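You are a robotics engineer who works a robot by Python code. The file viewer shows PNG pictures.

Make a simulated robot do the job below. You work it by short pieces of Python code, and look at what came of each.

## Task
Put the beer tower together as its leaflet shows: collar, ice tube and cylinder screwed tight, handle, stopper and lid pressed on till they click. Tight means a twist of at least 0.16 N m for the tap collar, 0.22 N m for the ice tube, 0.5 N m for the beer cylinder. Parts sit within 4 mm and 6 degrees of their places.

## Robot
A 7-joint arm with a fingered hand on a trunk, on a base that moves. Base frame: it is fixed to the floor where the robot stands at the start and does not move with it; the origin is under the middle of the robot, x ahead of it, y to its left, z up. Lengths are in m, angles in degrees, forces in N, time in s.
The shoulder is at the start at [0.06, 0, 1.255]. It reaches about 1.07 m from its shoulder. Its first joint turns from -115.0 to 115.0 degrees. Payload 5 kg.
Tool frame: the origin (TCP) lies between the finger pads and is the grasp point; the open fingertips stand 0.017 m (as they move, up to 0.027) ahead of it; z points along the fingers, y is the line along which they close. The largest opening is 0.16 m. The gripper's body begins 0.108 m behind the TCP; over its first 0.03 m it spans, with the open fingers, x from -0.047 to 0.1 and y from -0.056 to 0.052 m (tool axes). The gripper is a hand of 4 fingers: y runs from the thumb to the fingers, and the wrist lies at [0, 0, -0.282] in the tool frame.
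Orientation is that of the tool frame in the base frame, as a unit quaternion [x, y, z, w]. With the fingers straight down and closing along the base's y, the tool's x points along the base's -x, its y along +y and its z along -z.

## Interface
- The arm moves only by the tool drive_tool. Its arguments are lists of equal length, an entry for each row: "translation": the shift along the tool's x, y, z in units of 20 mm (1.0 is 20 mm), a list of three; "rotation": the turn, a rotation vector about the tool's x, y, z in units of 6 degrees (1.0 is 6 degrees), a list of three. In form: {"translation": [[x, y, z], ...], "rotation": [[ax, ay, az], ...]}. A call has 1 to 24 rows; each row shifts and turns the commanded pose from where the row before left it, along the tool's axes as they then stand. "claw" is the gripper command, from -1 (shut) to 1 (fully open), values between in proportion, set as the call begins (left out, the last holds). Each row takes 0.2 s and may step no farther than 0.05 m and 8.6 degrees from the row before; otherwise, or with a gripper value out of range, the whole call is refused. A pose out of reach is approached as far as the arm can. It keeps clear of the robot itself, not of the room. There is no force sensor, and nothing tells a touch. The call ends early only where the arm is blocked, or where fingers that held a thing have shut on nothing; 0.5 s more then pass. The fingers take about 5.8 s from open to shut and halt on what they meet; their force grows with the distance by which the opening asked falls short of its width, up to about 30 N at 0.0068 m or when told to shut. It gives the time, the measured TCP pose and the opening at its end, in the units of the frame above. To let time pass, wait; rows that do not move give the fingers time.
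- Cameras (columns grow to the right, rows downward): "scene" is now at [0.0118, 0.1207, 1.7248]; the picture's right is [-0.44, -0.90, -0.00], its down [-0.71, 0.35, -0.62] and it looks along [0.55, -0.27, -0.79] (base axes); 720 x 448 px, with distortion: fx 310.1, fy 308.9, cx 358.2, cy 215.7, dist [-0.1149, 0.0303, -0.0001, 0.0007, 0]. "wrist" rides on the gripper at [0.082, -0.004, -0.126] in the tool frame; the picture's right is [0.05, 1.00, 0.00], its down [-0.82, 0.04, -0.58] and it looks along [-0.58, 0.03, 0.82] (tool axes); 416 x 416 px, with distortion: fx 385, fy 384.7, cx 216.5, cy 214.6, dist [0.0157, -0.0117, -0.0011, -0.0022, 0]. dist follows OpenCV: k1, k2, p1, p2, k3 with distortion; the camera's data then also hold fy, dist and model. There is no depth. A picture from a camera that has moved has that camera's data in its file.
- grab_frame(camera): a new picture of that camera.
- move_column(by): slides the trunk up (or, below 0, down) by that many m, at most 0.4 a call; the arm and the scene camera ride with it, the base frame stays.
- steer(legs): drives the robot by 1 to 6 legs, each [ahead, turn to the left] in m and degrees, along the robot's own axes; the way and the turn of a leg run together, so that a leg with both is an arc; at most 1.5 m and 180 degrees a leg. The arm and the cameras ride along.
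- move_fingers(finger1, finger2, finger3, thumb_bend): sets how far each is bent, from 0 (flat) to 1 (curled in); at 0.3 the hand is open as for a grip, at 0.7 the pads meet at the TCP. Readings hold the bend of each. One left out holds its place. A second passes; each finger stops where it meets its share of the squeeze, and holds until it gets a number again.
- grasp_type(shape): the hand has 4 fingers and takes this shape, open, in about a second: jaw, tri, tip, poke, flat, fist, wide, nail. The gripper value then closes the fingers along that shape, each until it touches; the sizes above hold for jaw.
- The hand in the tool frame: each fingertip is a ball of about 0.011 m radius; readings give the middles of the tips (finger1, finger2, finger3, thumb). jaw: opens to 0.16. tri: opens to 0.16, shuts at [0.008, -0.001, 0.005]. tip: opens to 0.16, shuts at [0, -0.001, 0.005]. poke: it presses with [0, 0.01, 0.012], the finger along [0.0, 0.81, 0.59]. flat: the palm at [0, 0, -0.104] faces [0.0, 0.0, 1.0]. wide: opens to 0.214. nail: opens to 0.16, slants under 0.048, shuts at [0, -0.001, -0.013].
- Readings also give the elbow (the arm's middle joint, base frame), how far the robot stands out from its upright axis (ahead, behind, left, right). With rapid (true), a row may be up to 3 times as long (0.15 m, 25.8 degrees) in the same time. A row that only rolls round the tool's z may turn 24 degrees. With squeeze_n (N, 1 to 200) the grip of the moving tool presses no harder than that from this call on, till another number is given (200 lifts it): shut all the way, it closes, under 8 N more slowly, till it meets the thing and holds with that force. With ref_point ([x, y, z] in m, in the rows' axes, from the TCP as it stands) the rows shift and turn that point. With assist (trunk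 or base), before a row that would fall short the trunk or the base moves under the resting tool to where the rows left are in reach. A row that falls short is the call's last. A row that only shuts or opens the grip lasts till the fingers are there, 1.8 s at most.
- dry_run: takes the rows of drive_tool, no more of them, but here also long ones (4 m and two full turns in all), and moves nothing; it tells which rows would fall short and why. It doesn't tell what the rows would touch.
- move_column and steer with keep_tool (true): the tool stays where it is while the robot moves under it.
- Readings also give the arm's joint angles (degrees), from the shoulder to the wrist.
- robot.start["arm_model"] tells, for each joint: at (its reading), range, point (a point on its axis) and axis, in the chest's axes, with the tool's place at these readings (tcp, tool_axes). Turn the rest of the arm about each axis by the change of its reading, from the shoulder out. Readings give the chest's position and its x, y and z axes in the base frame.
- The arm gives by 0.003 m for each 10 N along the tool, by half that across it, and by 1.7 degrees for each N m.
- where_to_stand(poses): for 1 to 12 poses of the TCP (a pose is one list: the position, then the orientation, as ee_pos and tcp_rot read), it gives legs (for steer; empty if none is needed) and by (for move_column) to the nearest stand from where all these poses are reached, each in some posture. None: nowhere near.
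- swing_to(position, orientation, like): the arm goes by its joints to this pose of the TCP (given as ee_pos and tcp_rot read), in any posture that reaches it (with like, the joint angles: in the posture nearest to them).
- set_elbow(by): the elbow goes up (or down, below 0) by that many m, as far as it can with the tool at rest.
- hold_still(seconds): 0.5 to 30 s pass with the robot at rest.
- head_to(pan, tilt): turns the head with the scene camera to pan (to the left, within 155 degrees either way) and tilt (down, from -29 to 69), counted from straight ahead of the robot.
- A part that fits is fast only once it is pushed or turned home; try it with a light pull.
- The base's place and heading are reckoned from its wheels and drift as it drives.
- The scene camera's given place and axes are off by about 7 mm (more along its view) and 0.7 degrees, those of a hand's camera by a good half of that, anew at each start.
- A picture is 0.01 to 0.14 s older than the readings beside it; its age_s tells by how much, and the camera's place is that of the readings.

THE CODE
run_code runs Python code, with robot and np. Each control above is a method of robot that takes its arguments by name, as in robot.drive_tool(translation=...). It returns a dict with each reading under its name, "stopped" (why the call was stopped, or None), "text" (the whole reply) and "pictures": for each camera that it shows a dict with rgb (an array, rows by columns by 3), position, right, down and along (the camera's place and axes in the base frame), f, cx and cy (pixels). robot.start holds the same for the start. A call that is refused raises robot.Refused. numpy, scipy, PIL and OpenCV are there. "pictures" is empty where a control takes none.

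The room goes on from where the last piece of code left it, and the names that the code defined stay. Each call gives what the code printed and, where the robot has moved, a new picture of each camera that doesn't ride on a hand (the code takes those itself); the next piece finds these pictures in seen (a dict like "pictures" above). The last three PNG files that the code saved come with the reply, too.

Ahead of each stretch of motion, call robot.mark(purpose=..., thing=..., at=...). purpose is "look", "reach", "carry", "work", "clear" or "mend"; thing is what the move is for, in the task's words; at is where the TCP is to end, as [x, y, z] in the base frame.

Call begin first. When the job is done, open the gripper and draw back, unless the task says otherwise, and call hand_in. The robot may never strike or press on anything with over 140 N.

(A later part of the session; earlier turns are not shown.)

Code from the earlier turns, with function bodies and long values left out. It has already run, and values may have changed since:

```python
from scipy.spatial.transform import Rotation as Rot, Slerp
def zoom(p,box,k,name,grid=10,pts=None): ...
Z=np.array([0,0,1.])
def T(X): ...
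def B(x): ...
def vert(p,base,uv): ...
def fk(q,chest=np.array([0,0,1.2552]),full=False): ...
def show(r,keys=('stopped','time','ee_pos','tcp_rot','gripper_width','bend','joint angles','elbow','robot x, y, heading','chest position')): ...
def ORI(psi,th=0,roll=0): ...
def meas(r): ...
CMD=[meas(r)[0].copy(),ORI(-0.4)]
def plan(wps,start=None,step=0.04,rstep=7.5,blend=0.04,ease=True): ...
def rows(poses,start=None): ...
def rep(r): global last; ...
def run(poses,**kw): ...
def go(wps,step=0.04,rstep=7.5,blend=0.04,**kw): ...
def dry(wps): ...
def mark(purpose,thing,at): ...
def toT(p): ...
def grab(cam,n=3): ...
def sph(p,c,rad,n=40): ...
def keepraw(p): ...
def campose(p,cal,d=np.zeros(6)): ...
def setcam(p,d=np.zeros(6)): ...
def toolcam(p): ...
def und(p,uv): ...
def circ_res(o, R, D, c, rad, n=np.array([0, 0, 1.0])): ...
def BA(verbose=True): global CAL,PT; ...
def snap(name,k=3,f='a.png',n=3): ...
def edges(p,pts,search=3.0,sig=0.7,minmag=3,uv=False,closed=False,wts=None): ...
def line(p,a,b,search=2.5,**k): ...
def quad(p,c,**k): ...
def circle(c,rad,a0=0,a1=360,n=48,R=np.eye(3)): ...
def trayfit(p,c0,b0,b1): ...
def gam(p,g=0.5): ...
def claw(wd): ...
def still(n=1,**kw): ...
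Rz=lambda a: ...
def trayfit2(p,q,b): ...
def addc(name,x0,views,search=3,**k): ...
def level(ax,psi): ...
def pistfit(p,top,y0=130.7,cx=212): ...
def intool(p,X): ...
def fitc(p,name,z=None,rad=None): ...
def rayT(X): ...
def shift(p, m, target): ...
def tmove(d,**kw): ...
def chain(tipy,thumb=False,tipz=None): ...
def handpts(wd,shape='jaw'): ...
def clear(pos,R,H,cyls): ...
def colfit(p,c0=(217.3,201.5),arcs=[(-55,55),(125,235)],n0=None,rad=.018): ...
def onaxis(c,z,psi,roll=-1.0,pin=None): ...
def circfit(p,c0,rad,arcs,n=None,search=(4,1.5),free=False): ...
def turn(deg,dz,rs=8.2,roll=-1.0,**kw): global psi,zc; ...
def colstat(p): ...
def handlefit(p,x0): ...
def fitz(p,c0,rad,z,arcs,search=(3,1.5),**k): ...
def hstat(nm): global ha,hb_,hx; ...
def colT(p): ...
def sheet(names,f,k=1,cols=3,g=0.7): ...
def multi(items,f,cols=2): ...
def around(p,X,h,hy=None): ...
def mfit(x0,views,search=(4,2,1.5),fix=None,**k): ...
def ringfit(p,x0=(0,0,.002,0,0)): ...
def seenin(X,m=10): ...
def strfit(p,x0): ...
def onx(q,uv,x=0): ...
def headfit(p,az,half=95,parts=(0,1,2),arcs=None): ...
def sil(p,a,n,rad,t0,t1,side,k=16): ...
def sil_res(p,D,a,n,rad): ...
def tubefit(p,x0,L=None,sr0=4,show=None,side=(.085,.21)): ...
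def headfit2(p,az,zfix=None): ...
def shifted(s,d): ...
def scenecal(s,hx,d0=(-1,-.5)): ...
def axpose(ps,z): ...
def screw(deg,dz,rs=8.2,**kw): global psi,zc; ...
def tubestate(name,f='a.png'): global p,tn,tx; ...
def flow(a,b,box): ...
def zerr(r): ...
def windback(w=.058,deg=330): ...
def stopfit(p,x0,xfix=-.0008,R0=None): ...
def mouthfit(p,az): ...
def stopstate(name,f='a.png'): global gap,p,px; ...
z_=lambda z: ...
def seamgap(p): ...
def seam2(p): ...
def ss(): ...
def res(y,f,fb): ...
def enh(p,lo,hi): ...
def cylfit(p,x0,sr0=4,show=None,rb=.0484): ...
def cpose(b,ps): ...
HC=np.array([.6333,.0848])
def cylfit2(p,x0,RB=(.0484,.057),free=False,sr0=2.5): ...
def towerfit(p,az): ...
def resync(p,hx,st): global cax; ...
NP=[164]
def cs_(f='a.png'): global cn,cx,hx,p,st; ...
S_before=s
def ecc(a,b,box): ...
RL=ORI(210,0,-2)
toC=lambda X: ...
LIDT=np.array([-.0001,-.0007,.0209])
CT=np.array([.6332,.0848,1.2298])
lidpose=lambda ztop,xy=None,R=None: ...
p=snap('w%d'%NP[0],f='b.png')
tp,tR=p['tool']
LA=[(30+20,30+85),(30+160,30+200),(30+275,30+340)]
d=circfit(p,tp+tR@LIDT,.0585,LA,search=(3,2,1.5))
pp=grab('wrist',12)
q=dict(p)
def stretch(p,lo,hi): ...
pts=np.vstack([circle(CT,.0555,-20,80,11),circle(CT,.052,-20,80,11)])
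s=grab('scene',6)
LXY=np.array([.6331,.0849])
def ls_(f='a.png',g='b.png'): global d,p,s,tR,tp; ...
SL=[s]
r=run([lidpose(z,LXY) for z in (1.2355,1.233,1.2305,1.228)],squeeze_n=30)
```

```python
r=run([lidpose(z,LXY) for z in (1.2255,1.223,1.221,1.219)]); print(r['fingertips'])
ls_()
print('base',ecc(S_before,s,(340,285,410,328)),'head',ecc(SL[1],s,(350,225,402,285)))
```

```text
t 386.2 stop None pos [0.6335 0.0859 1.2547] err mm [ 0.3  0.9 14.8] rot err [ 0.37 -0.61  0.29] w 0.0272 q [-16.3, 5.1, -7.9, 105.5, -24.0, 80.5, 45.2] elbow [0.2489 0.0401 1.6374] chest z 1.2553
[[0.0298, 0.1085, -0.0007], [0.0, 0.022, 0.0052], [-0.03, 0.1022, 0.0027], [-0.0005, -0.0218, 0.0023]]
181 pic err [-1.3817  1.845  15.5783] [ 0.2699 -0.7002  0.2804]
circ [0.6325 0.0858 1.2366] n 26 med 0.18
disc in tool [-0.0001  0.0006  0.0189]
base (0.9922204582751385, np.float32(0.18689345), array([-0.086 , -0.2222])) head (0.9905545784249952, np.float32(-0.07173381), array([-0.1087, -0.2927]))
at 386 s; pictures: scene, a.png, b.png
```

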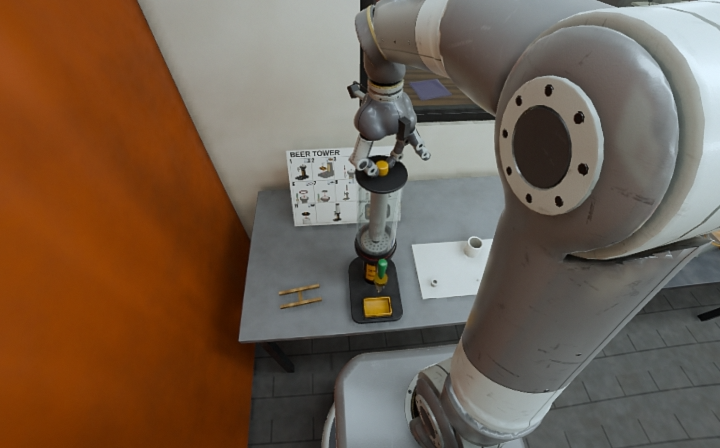

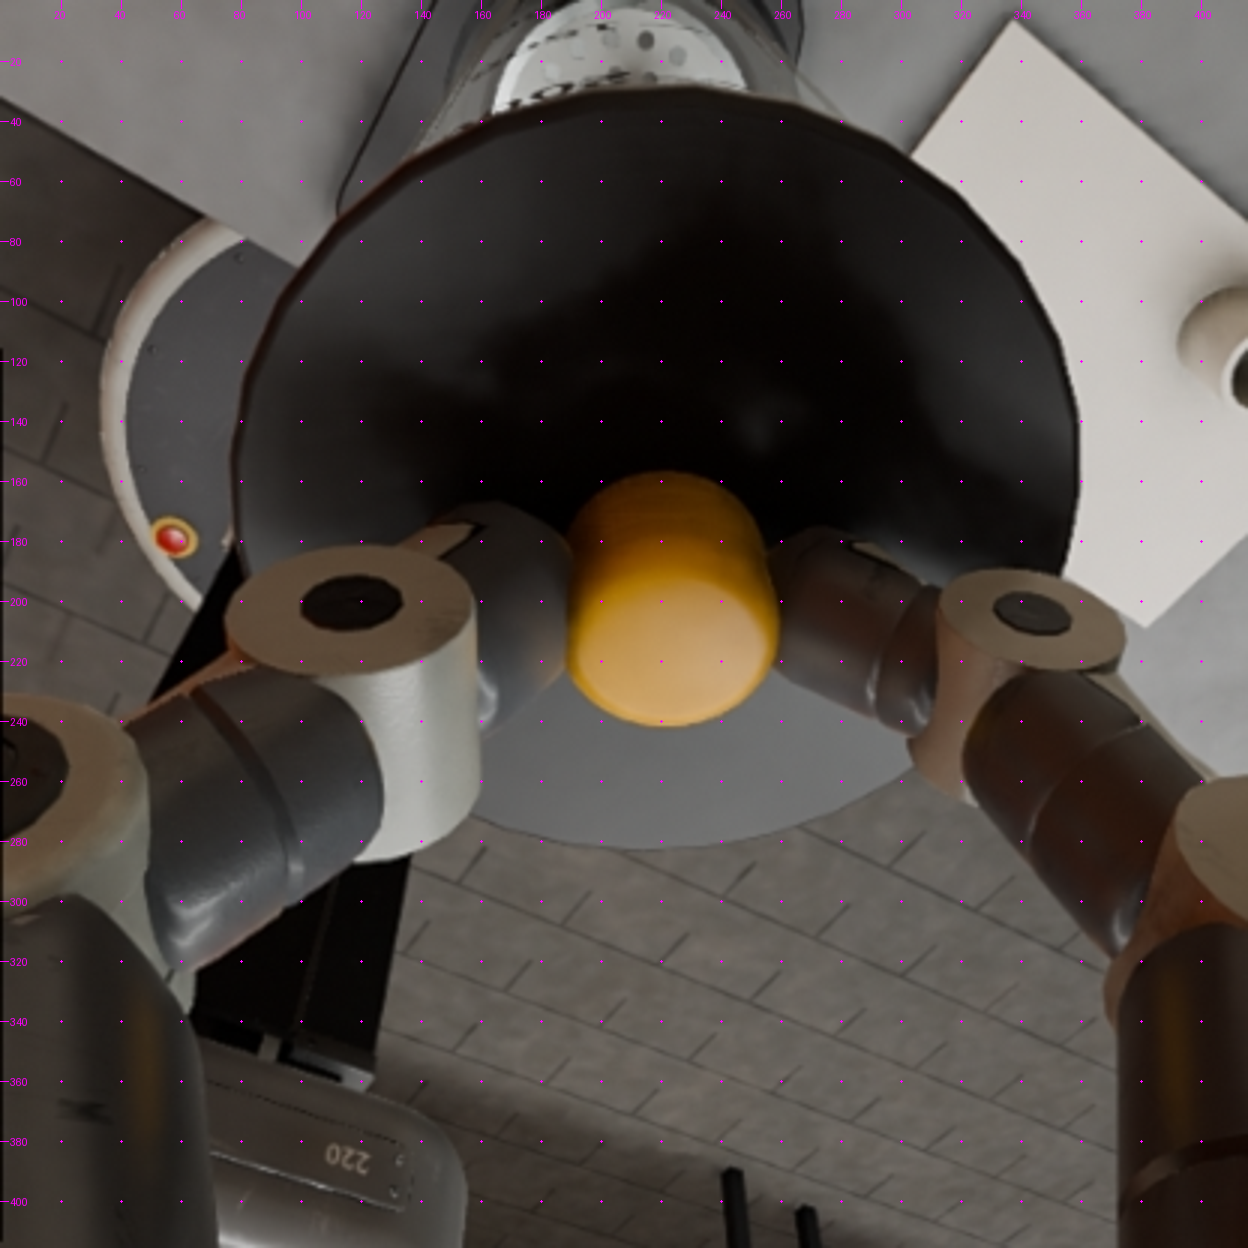

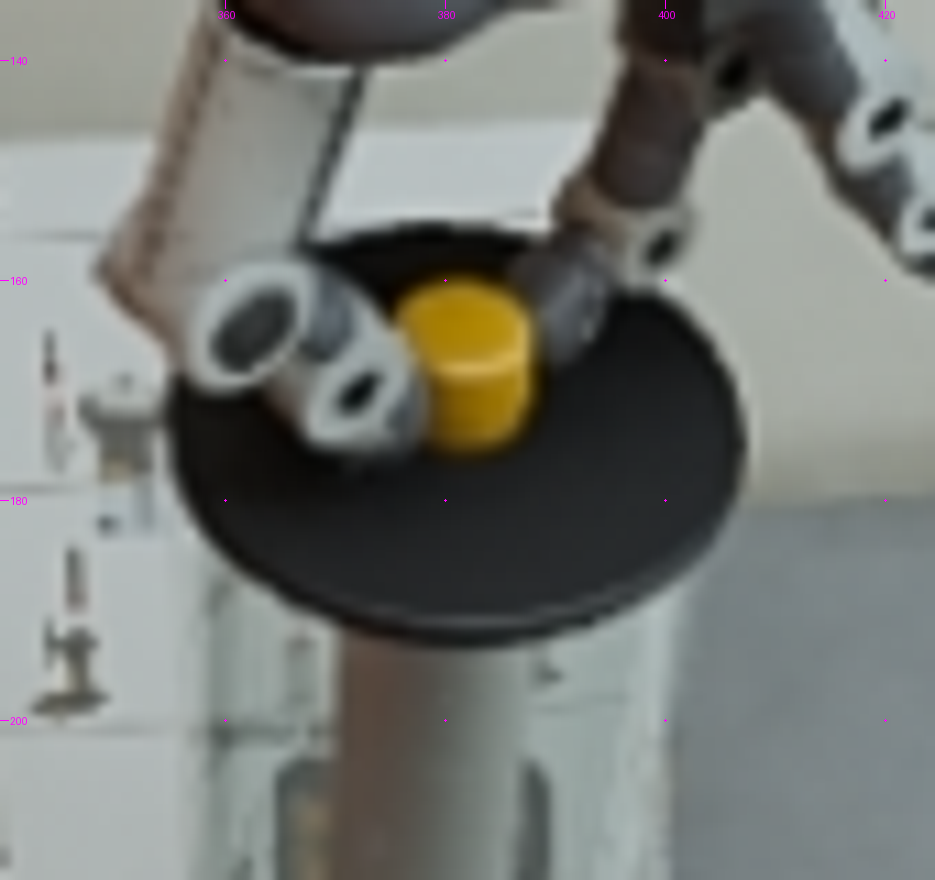

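```python
mark('work','lid',lidpose(1.2378,LXY)[0])
LXY2=LXY+(RL@np.array([0,-.0005,0]))[:2]
r=run([lidpose(z,xy) for z,xy in ((1.225,LXY),(1.231,LXY2),(1.235,LXY2))]); print(r['fingertips'])
ls_()
def lidmove(a,b):
    l=ecc(a,b,(372,181,410,197))[2]; k=ecc(a,b,(379,163,387,179))[2]; h=ecc(a,b,(350,225,402,285))[2]; lf=ecc(a,b,(290,145,345,225))[2]
    print('lid edge',l,'knob',k,'head',h,'leaflet',lf)
for a in SL[1:-1]: lidmove(a,SL[-1])
```

```text
t 387.2 stop None pos [0.6333 0.0855 1.2572] err mm [0.4 0.1 1.3] rot err [0.05 0.   0.27] w 0.0261 q [-16.3, 5.1, -7.9, 105.1, -24.6, 81.8, 44.8] elbow [0.2489 0.0401 1.6374] chest z 1.2541
[[0.0298, 0.1085, -0.0007], [0.0004, 0.0211, 0.0054], [-0.03, 0.1022, 0.0027], [0.0007, -0.0221, 0.003]]
182 pic err [-0.6927  0.9473  1.3757] [ 0.0909 -0.1368  0.2598]
circ [0.6327 0.0857 1.2368] n 26 med 0.2
disc in tool [0.     0.0001 0.0205]
lid edge [0.235 0.21 ] knob [0.2074 0.3065] head [-0.0645 -0.0529] leaflet [-0.0773 -0.0379]
lid edge [0.0438 0.0334] knob [-0.3172  0.2484] head [-0.0565  0.0424] leaflet [-0.1356 -0.0641]
lid edge [0.3051 0.1944] knob [-0.2608  0.2513] head [0.0355 0.2443] leaflet [-0.1511 -0.0906]
at 387 s; pictures: scene, a.png, b.png
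```

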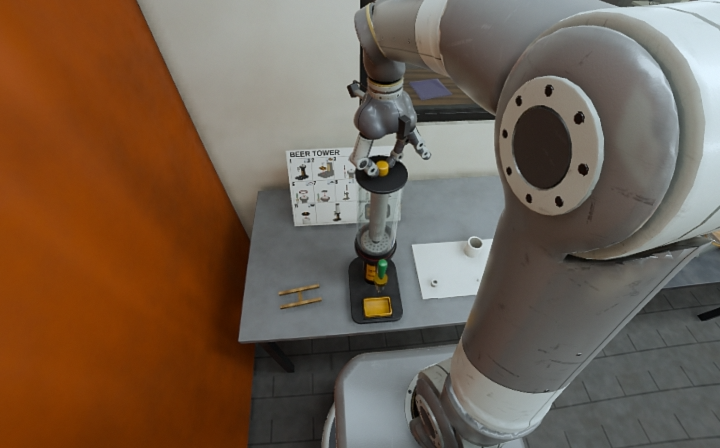

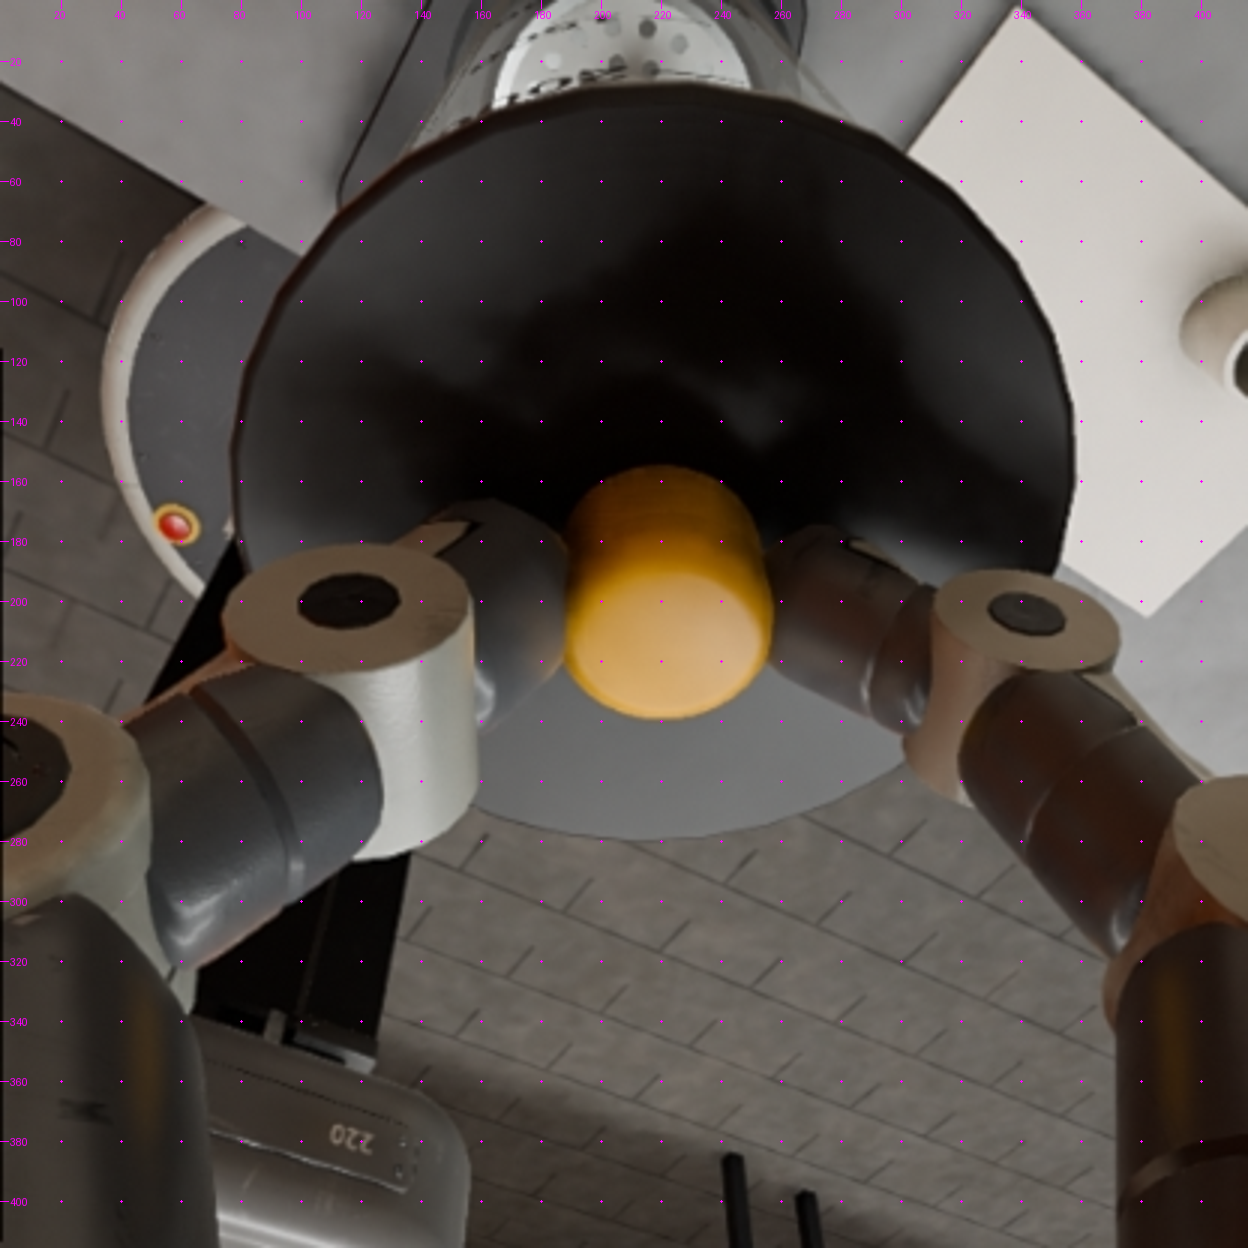

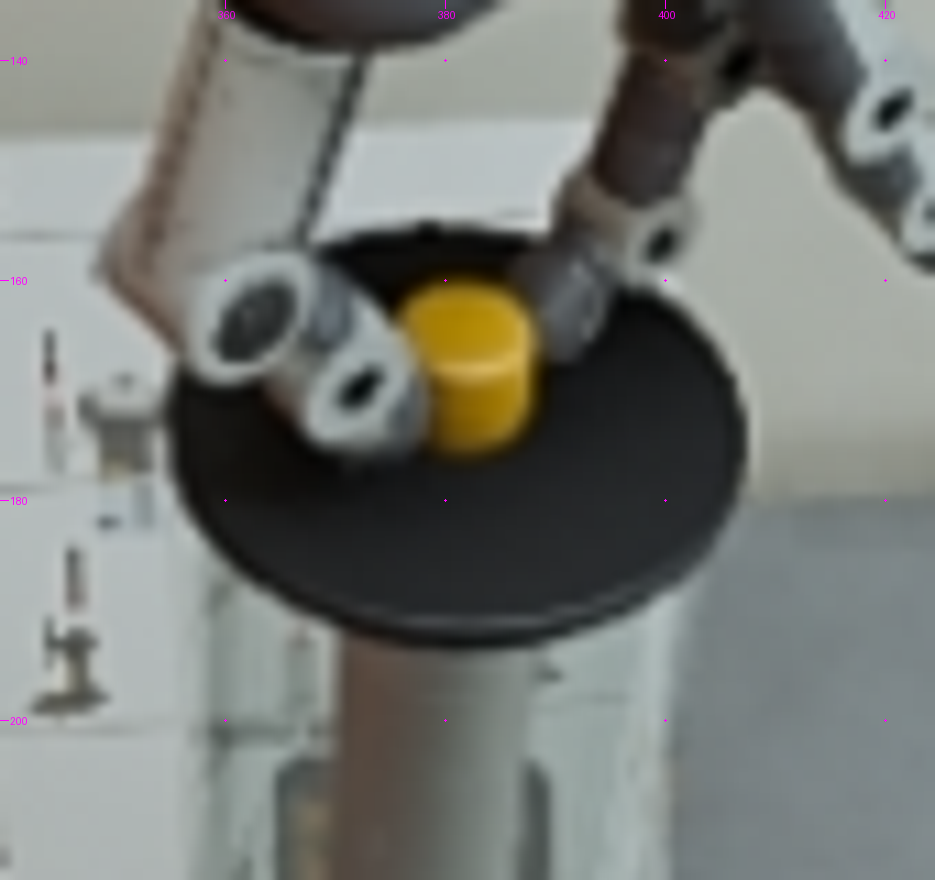

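```python
r=run([lidpose(z,LXY2) for z in (1.2365,1.2379)]); print(r['fingertips'])
ls_()
for a in SL[1:-1]: lidmove(a,SL[-1])
```

```text
t 387.7 stop None pos [0.6332 0.0854 1.2575] err mm [ 0.3  0.  -1.3] rot err [0.   0.1  0.27] w 0.0259 q [-16.4, 5.0, -7.9, 105.1, -24.7, 81.9, 44.8] elbow [0.2478 0.0408 1.6353] chest z 1.2542
[[0.0298, 0.1085, -0.0007], [0.0004, 0.0211, 0.0054], [-0.03, 0.1022, 0.0027], [0.0007, -0.0221, 0.003]]
183 pic err [-0.7439  0.9698 -1.2292] [ 0.0537 -0.0819  0.2843]
circ [0.6328 0.0857 1.2369] n 26 med 0.18
disc in tool [0.0001 0.0002 0.0207]
lid edge [0.2949 0.299 ] knob [0.3543 0.4936] head [-0.0013  0.0374] leaflet [-0.0518 -0.015 ]
lid edge [0.2121 0.0882] knob [-0.2831  0.2557] head [0.0165 0.1455] leaflet [-0.1089 -0.0377]
lid edge [0.3615 0.2882] knob [-0.0018  0.4695] head [0.1    0.3242] leaflet [-0.1285 -0.0642]
lid edge [0.1697 0.063 ] knob [0.2234 0.1526] head [0.0607 0.0834] leaflet [0.0156 0.0094]
at 388 s; pictures: scene, a.png, b.png
```

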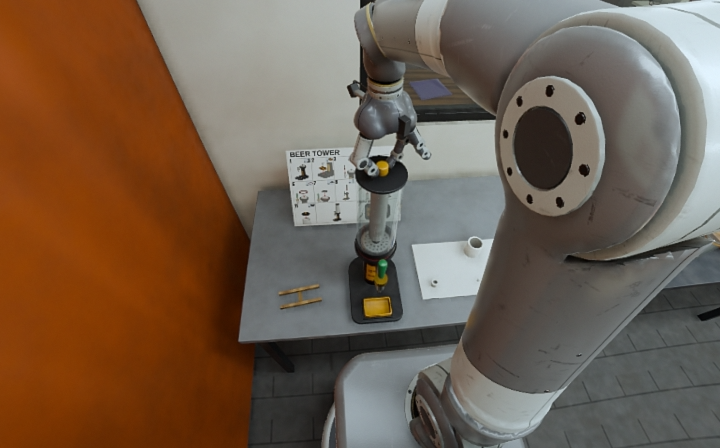

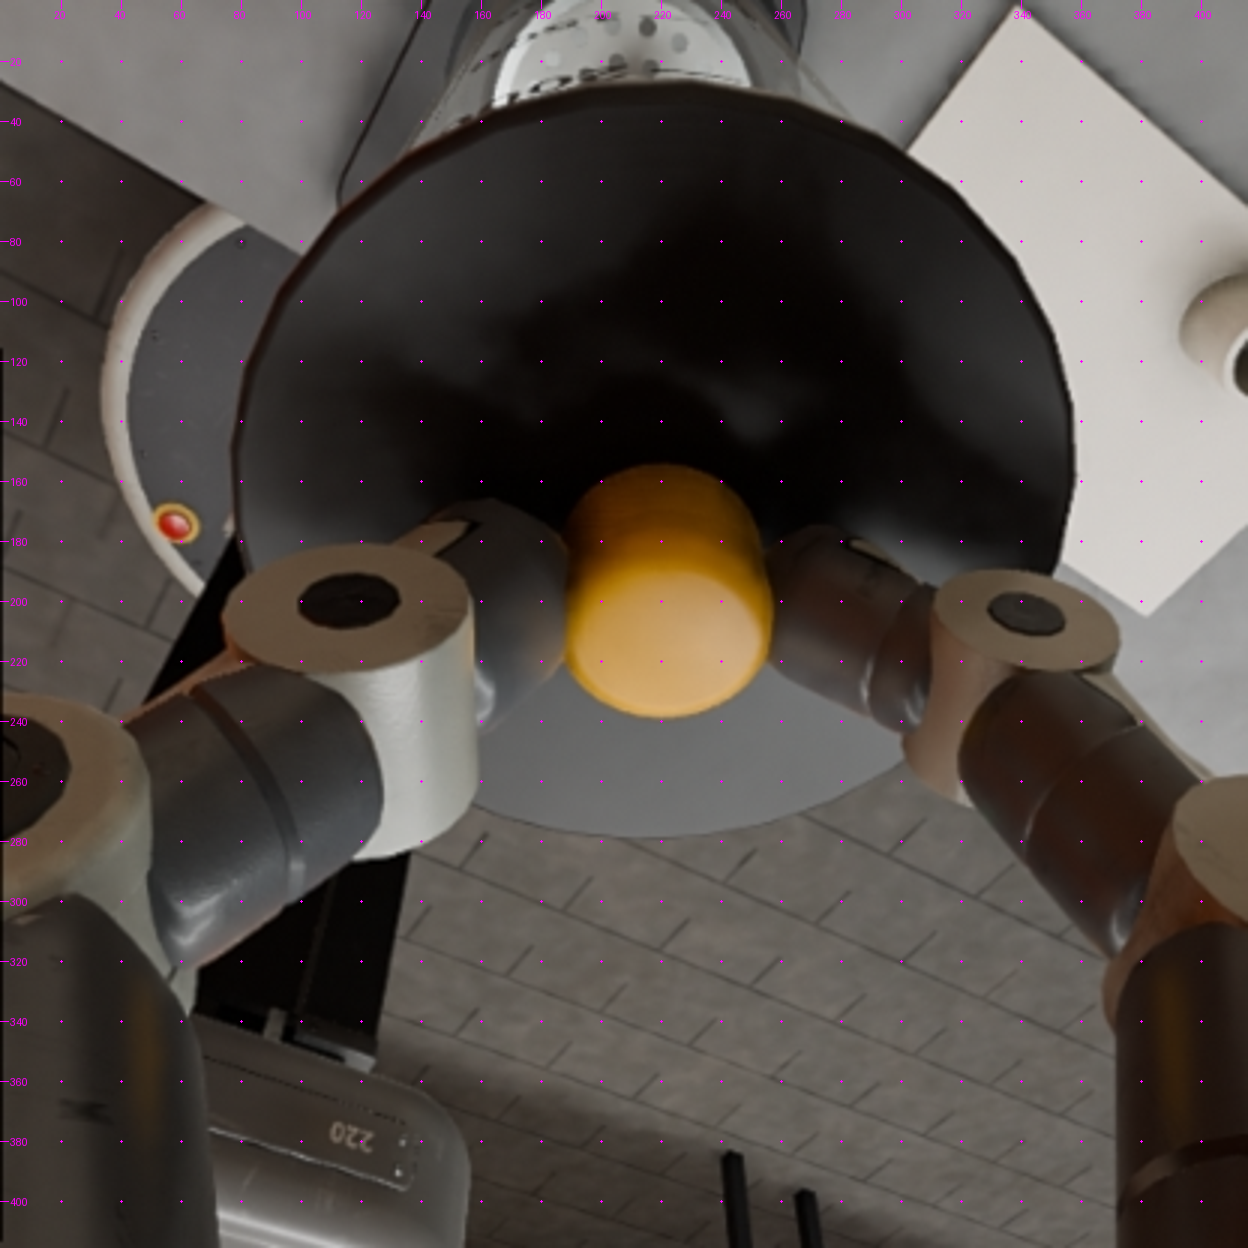

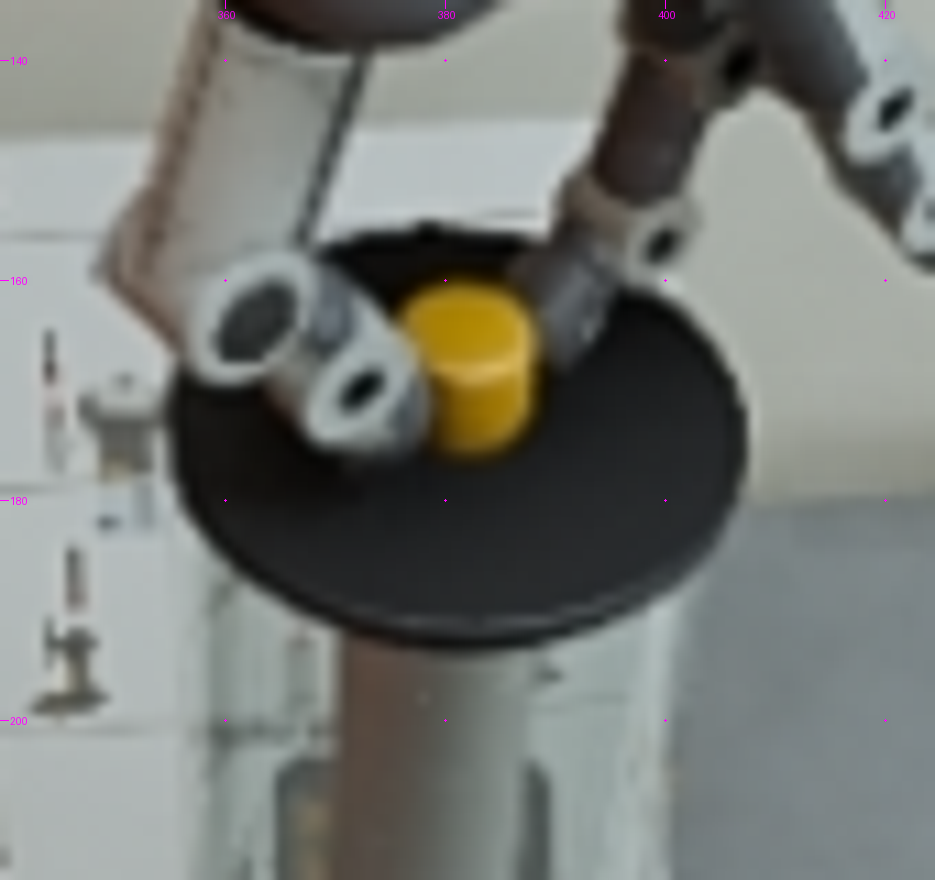

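```python
ls_('c.png','c2.png'); lidmove(SL[-2],SL[-1])
import os
for f in('c.png','c2.png'): os.remove(f)
assert (tp-CMD[0])[2]<-.0008
mark('clear','lid',[.62,-.16,1.33])
run([lidpose(1.2355,LXY2)])
r=still(1,claw=claw(.055)); print(r['fingertips'])
assert r['gripper_width']>.045
p=snap('w%d'%NP[0],f='b.png'); NP[0]+=1; tp,tR=p['tool']; d=circfit(p,tp+tR@LIDT,.0585,LA,search=(3,2,1.5))
RE=ORI(150,0,0)
P=plan([z_(1.33),([.70,-.14,1.33],RE)],blend=.04,step=.036)
H=handpts(.09,'tip')
print([clear(a,b,H,[(*HC,.95,1.238,.059),(*HC,1.23,1.262,.014)]).min().round(3) for a,b in P])
dry(P)
```

```text
184 pic err [-0.7439  0.9698 -1.2292] [ 0.0537 -0.0819  0.2843]
circ [0.6328 0.0857 1.2369] n 26 med 0.19
disc in tool [0.0001 0.0002 0.0207]
lid edge [ 0.0015 -0.0013] knob [-0.0957  0.0023] head [ 0.0003 -0.0006] leaflet [-0.0008  0.0008]
t 388.1 stop None pos [0.6332 0.0854 1.2573] err mm [0.3 0.  0.9] rot err [0.05 0.   0.27] w 0.0258 q [-16.3, 5.0, -7.9, 105.2, -24.6, 81.7, 44.9] elbow [0.2478 0.0408 1.6353] chest z 1.2544
t 389.8 stop None pos [0.6325 0.086  1.256 ] err mm [-0.4  0.6 -0.4] rot err [ 0.21 -0.04  0.39] w 0.0592 q [-16.3, 5.0, -7.9, 105.2, -24.5, 81.8, 44.6] elbow [0.2478 0.0408 1.6353] chest z 1.2544
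[[0.0295, 0.1233, -0.0144], [-0.0007, 0.0378, 0.0057], [-0.0302, 0.1241, -0.0151], [-0.0005, -0.0445, 0.003]]
circ [0.6323 0.0851 1.237 ] n 22 med 0.19
[np.float64(0.017), np.float64(0.044), np.float64(0.052), np.float64(0.051), np.float64(0.05), np.float64(0.053), np.float64(0.066), np.float64(0.08), np.float64(0.095), np.float64(0.115), np.float64(0.14), np.float64(0.153)]
every row is in reach
fingertips at the last pose, as now bent (base frame): [[0.492, -0.518, 1.344], [0.544, -0.444, 1.324], [0.457, -0.469, 1.345], [0.611, -0.397, 1.326]]
at 390 s; pictures: scene, b.png
```

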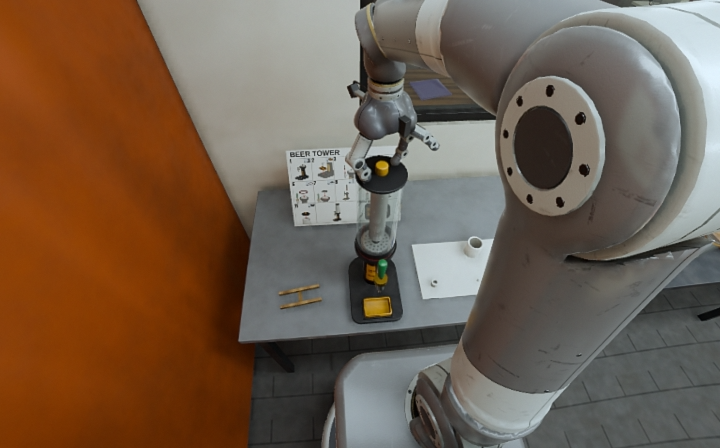

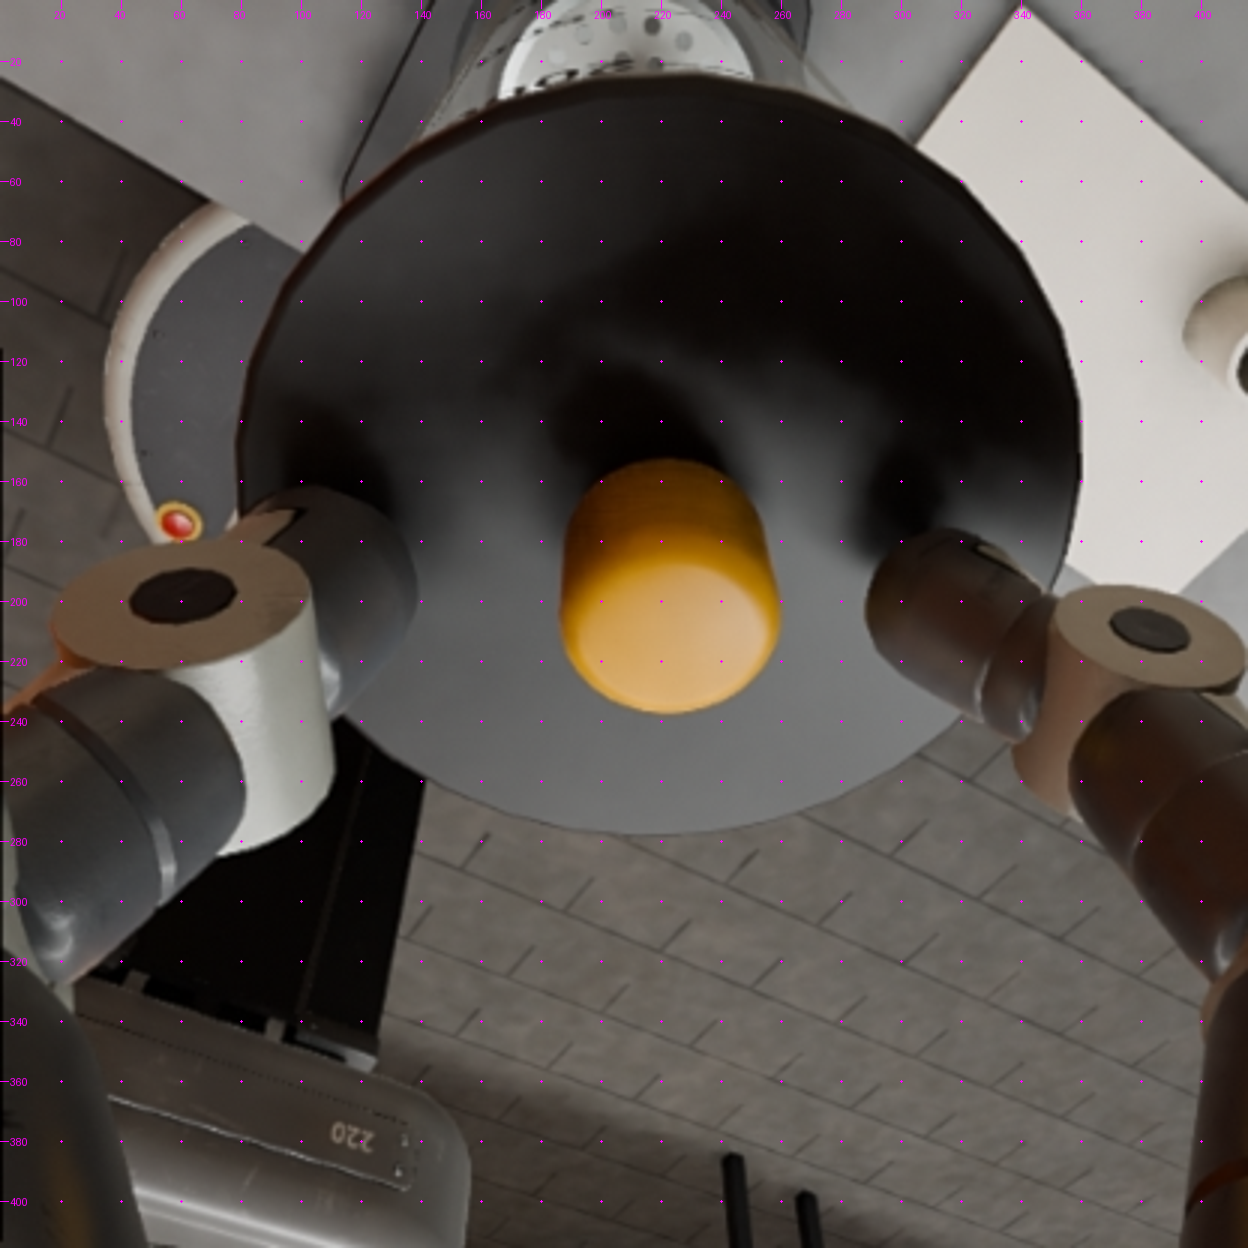

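```python
RE=ORI(125,0,0); END=[.70,-.14,1.33]
mark('clear','lid',END)
r=go([z_(1.33),(END,RE)],blend=.04,step=.036,claw=1.0,squeeze_n=200)
p=snap('w%d'%NP[0],f='a.png'); NP[0]+=1
s=grab('scene',8); zoom(s,(270,135,530,335),5,'b.png',40,None)
print('base',ecc(S_before,s,(340,285,410,328)),'rack',ecc(S_before,s,(270,275,330,318)))
```

```text
t 393.3 stop None pos [ 0.6997 -0.1404  1.3307] err mm [-0.3 -0.4  0.7] rot err [-0.05  0.25 -0.02] w 0.1593 q [-1.4, 19.1, -25.0, 77.9, -24.0, 102.5, 89.6] elbow [0.3365 0.0136 1.6108] chest z 1.2544
base (0.9955907917113304, np.float32(-0.0049073), array([0.077 , 0.0464])) rack (0.9703806209696314, np.float32(-0.2414453), array([0.1151, 0.0215]))
at 393 s; pictures: scene, a.png, b.png
```

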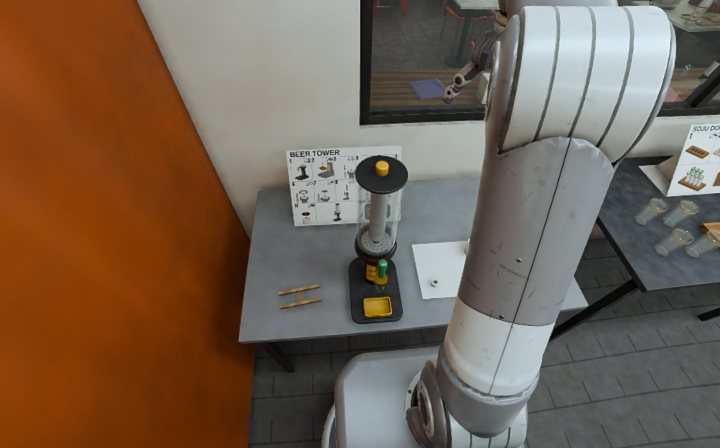

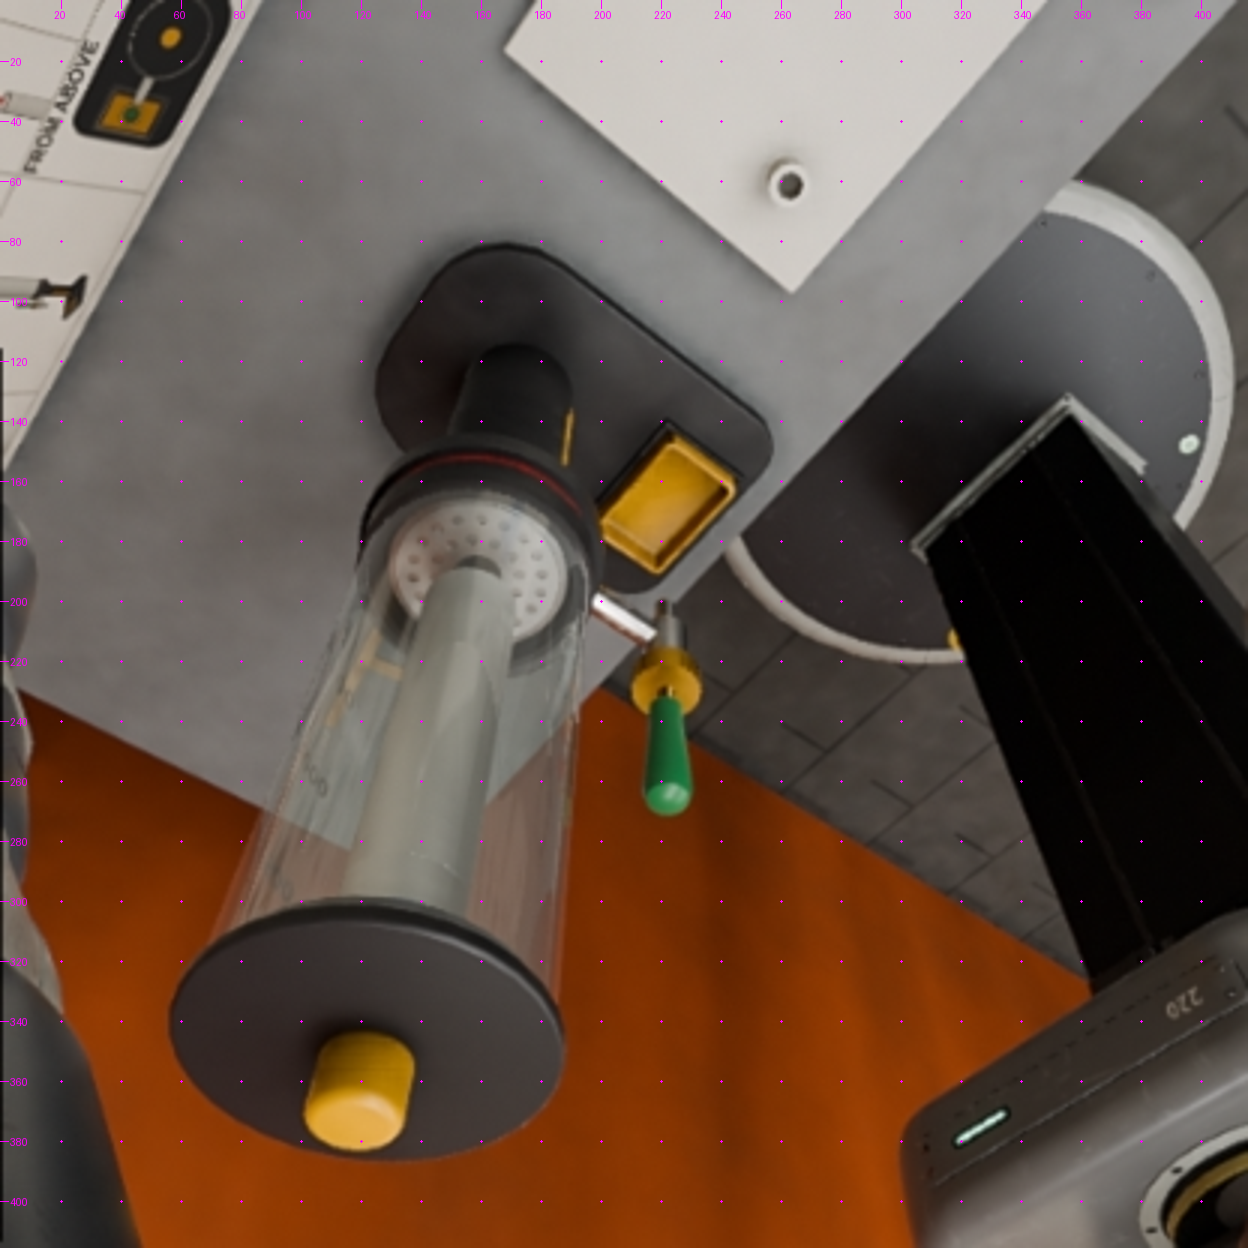

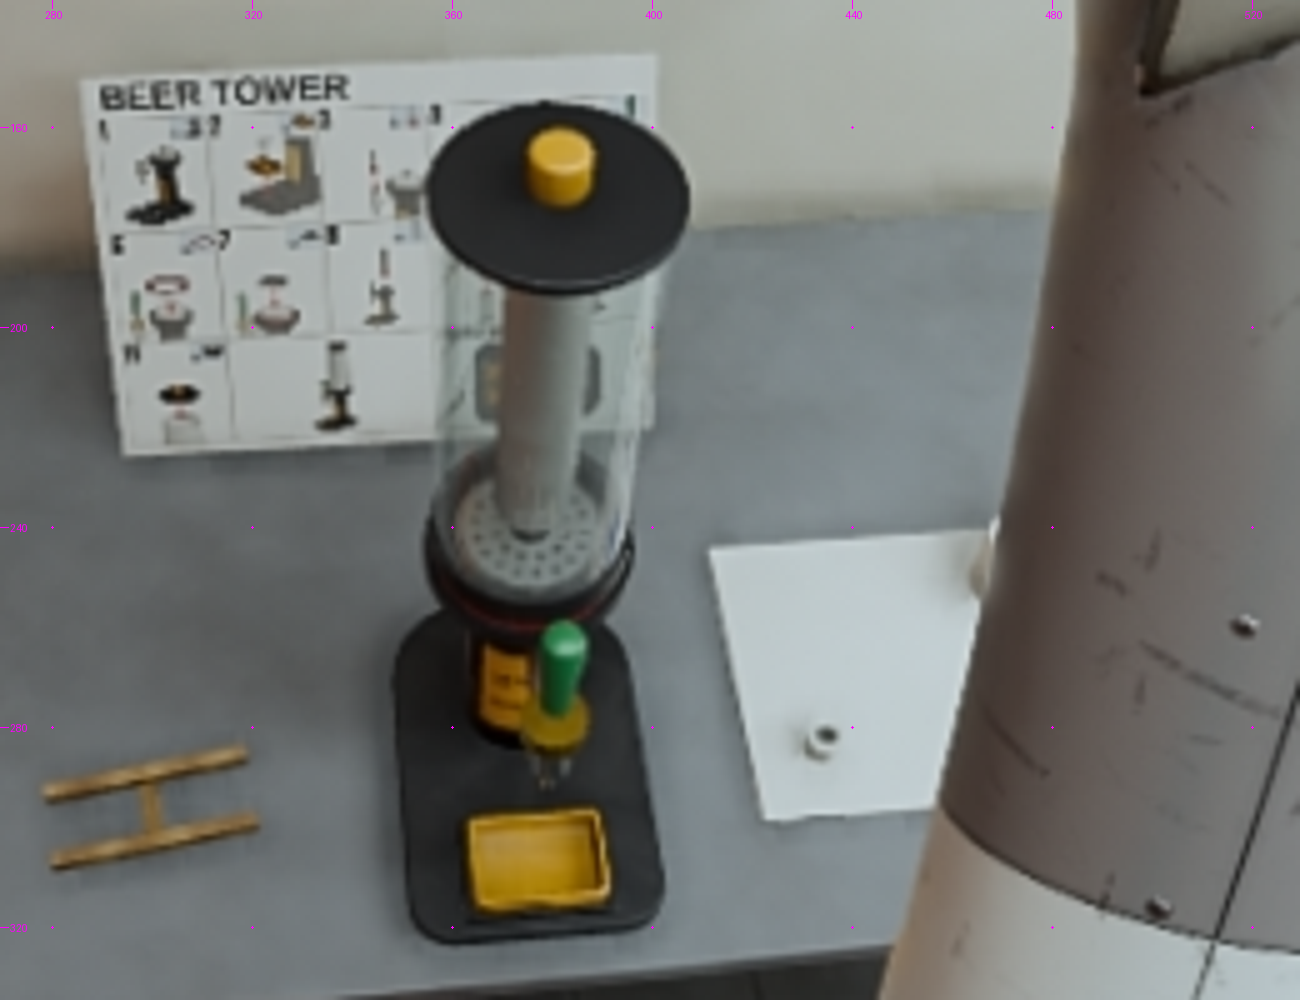

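```python
az=np.degrees(np.arctan2(*(p['position'][:2]-CT[:2])[::-1]))
d=circfit(p,[*CT[:2],1.237],.0585,[(az+85,az+165),(az+195,az+275)],search=(5,2,1.5))
off=d-np.r_[CT[:2],1.237]
c=np.r_[CT[:2],0]+off
pts=np.vstack([circle(d,.0585,n=25),sil(p,c+[0,0,.97],Z,.0555,0,.24,1,8),sil(p,c+[0,0,.97],Z,.0555,0,.24,-1,8),circle(c+[0,0,.9627],.04,n=17),[np.array([.5135,.0857,1.045])+off]])
zoom(gam(p,.7),(40,70,270,400),4,'a.png',40,pts)
multi([(gam(p,.6),(185,125,265,205),9,None),(gam(p,.7),(180,195,260,275),9,None)],'b.png',2)
print(off)
```

```text
circ [0.6334 0.0831 1.2369] n 26 med 0.04
[ 0.0002 -0.0017 -0.0001]
at 393 s; pictures: a.png, b.png
```

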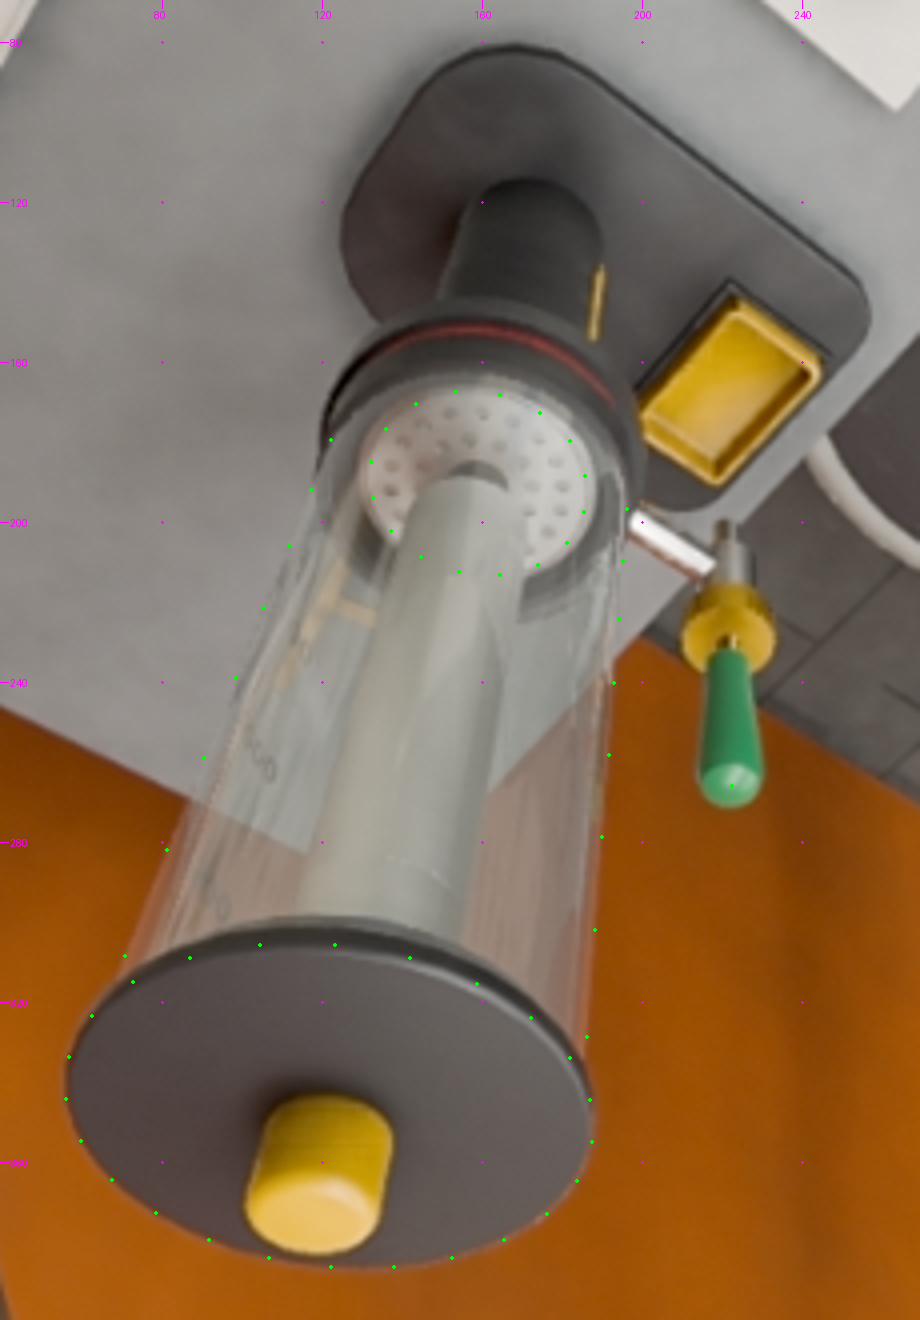

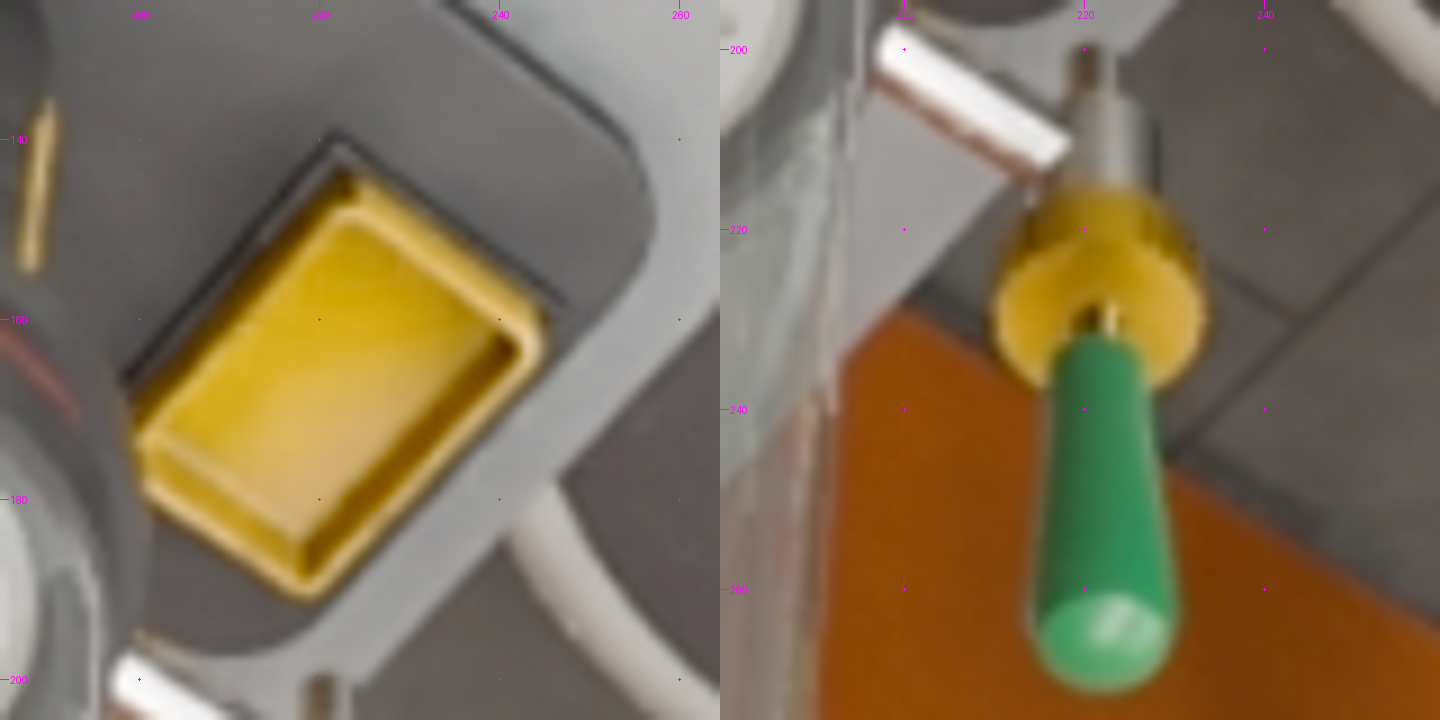

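Request:
hand_in()

```text
Handed in.
```

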